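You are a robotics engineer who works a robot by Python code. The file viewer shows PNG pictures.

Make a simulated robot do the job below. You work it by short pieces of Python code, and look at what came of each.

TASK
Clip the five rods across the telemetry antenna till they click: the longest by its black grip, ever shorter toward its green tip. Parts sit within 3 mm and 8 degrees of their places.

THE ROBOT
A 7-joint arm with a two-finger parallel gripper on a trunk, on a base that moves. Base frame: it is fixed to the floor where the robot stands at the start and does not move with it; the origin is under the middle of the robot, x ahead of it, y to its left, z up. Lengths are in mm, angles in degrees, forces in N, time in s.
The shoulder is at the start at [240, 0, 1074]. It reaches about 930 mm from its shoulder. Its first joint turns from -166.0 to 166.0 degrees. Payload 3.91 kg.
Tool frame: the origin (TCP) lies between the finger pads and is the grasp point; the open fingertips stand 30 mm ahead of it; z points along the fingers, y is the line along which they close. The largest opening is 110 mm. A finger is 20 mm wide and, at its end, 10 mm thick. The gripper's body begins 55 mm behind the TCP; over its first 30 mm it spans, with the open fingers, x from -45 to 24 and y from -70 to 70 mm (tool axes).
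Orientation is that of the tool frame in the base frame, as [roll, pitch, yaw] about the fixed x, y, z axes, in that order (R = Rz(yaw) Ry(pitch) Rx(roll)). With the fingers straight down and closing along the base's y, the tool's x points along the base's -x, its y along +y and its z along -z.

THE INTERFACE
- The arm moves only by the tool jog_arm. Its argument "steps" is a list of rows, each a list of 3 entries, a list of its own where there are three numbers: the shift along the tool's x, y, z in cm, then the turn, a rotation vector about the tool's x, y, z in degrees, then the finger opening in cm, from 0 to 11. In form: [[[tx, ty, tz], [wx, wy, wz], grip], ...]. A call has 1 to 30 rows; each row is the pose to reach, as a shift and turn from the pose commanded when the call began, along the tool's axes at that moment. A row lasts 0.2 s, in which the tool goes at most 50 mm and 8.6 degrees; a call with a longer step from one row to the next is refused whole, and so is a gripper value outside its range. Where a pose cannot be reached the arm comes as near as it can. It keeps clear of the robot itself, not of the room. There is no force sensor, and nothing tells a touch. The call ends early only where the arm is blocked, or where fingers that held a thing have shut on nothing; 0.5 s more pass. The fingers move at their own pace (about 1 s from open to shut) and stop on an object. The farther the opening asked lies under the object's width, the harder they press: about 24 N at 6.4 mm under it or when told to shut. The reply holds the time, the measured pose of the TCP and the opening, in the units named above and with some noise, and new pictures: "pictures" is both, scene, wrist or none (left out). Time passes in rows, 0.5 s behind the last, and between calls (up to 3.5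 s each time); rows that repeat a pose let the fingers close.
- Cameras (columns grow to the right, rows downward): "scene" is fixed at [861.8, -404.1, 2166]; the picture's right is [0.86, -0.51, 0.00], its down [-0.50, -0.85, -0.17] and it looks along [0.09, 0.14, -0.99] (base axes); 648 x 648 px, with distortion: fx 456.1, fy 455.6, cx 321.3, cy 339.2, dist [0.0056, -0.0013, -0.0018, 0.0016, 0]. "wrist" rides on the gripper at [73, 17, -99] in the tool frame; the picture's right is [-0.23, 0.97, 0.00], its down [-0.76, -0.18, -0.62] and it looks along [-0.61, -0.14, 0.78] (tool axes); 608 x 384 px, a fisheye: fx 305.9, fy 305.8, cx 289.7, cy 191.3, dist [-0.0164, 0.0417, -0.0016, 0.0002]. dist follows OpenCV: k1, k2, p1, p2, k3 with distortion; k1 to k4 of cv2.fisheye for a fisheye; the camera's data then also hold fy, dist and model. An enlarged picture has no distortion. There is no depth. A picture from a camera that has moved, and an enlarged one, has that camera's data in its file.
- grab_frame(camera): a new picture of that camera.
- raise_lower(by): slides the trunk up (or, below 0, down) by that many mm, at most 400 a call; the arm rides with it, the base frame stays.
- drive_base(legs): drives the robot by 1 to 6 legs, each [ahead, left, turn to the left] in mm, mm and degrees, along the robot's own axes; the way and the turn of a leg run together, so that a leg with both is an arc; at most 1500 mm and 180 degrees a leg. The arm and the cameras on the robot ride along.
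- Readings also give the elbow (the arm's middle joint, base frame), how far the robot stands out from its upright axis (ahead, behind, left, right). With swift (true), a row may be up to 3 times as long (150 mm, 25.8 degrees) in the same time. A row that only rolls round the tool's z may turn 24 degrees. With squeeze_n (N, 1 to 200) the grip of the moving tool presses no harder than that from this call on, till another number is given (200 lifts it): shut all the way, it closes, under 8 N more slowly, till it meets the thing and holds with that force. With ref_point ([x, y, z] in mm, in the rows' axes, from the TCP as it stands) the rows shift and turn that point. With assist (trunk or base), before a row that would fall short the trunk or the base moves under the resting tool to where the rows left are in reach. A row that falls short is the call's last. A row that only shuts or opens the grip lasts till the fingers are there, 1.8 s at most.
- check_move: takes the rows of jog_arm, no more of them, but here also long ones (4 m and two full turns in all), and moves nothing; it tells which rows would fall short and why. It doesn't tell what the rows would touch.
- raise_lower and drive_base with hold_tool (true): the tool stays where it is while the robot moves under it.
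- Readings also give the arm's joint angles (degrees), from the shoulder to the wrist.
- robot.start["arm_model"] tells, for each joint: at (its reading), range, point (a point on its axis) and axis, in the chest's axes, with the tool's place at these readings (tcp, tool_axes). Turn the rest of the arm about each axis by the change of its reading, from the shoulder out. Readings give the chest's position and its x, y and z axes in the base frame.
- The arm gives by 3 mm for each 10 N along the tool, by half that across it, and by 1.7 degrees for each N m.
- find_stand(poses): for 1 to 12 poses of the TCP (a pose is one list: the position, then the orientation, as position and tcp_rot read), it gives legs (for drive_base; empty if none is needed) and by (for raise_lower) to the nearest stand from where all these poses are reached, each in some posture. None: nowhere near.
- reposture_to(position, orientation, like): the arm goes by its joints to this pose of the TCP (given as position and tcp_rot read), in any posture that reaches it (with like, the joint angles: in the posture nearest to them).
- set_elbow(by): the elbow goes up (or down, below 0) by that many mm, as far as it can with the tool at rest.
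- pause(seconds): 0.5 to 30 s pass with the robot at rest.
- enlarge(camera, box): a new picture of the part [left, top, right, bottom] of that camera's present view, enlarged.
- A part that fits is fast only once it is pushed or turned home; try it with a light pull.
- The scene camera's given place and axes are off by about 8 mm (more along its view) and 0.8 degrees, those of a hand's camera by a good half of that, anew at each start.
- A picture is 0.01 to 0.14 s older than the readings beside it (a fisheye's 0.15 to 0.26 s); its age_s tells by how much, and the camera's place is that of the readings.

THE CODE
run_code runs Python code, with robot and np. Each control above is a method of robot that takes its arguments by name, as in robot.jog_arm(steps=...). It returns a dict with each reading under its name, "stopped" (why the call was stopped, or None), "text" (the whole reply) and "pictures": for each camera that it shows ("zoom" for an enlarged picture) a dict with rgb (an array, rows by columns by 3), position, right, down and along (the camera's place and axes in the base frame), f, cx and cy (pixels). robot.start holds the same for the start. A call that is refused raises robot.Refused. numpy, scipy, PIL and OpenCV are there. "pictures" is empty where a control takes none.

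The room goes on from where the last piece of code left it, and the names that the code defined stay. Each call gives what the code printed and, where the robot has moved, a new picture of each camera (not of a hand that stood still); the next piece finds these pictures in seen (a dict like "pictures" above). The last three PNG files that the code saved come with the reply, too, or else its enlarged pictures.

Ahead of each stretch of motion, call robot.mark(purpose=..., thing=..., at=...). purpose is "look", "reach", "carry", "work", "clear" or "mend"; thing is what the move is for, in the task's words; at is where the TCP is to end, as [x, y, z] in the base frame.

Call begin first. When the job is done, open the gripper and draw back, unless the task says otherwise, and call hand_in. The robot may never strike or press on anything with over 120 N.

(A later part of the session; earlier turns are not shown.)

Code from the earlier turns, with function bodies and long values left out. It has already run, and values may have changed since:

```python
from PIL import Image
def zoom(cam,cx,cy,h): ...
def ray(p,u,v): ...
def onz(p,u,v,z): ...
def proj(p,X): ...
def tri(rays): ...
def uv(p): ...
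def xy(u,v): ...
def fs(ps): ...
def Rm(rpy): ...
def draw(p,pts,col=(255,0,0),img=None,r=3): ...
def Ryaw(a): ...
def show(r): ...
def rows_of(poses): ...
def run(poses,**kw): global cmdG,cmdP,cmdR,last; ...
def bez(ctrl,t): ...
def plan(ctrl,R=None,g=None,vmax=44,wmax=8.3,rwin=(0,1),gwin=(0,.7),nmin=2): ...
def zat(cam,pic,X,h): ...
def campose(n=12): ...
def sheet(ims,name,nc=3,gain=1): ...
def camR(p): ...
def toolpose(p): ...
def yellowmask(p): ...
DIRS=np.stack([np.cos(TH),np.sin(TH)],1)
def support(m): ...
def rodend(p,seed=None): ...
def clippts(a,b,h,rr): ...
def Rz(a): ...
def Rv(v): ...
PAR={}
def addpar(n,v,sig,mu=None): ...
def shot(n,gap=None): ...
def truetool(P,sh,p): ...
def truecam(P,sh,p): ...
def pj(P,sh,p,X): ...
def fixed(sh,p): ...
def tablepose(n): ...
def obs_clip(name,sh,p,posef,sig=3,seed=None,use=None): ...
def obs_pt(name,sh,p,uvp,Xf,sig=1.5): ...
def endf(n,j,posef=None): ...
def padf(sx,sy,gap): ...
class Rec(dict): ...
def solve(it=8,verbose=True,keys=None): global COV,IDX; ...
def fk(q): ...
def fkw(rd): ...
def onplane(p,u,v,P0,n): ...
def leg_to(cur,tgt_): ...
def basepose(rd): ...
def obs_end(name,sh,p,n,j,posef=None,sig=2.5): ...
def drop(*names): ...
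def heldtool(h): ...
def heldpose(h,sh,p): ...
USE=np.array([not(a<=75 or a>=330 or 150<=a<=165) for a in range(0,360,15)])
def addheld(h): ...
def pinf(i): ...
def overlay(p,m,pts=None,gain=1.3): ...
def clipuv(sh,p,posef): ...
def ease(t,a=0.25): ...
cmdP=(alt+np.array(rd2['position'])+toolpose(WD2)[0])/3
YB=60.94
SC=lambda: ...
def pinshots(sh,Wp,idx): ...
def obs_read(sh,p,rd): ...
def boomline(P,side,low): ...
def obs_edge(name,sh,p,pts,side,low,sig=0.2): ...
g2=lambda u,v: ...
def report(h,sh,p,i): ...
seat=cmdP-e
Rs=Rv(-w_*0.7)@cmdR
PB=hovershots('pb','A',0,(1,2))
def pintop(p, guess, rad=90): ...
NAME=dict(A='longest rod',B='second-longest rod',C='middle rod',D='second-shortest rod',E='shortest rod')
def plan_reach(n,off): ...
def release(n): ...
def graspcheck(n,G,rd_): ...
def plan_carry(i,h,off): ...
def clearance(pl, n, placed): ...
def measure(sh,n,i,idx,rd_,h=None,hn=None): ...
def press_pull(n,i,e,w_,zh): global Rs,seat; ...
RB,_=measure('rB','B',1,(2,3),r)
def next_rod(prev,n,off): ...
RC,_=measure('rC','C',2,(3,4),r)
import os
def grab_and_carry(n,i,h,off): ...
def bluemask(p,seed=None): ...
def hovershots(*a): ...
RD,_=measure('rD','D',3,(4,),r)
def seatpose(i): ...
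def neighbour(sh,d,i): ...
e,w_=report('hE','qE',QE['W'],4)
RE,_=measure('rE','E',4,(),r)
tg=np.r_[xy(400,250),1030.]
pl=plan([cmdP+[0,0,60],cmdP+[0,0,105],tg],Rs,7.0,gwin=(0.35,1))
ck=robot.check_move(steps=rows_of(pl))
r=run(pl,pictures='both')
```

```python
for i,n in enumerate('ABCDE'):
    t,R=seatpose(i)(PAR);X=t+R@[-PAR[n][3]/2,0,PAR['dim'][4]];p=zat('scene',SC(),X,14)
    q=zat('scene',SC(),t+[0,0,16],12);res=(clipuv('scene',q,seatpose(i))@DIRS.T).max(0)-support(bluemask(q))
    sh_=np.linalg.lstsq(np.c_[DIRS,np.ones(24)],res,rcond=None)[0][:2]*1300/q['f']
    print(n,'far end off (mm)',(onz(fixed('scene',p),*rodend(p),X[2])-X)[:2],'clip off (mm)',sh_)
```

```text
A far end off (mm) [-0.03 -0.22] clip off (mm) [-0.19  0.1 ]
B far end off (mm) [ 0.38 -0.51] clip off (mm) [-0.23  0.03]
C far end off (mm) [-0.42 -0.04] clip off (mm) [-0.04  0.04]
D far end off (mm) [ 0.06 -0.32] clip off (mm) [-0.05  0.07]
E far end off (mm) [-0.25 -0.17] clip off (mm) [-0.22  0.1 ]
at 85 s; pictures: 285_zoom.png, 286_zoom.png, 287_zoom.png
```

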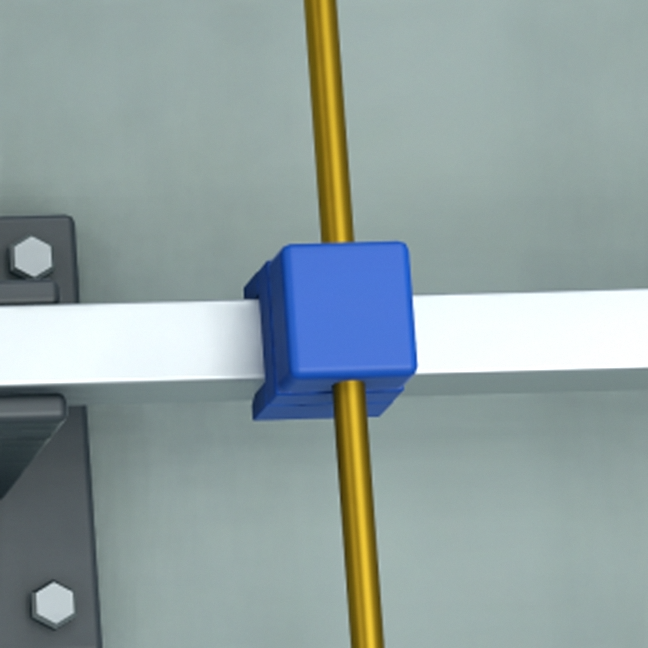

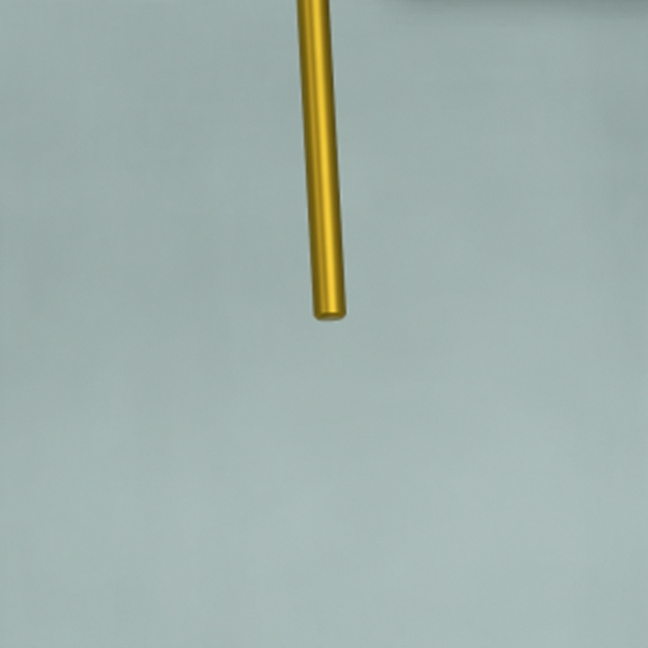

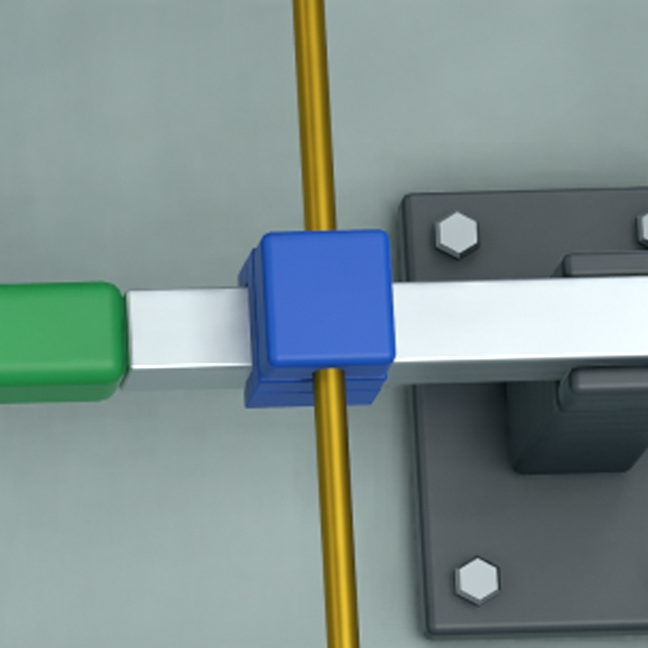

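Request:
hand_in()

```text
Handed in.
```

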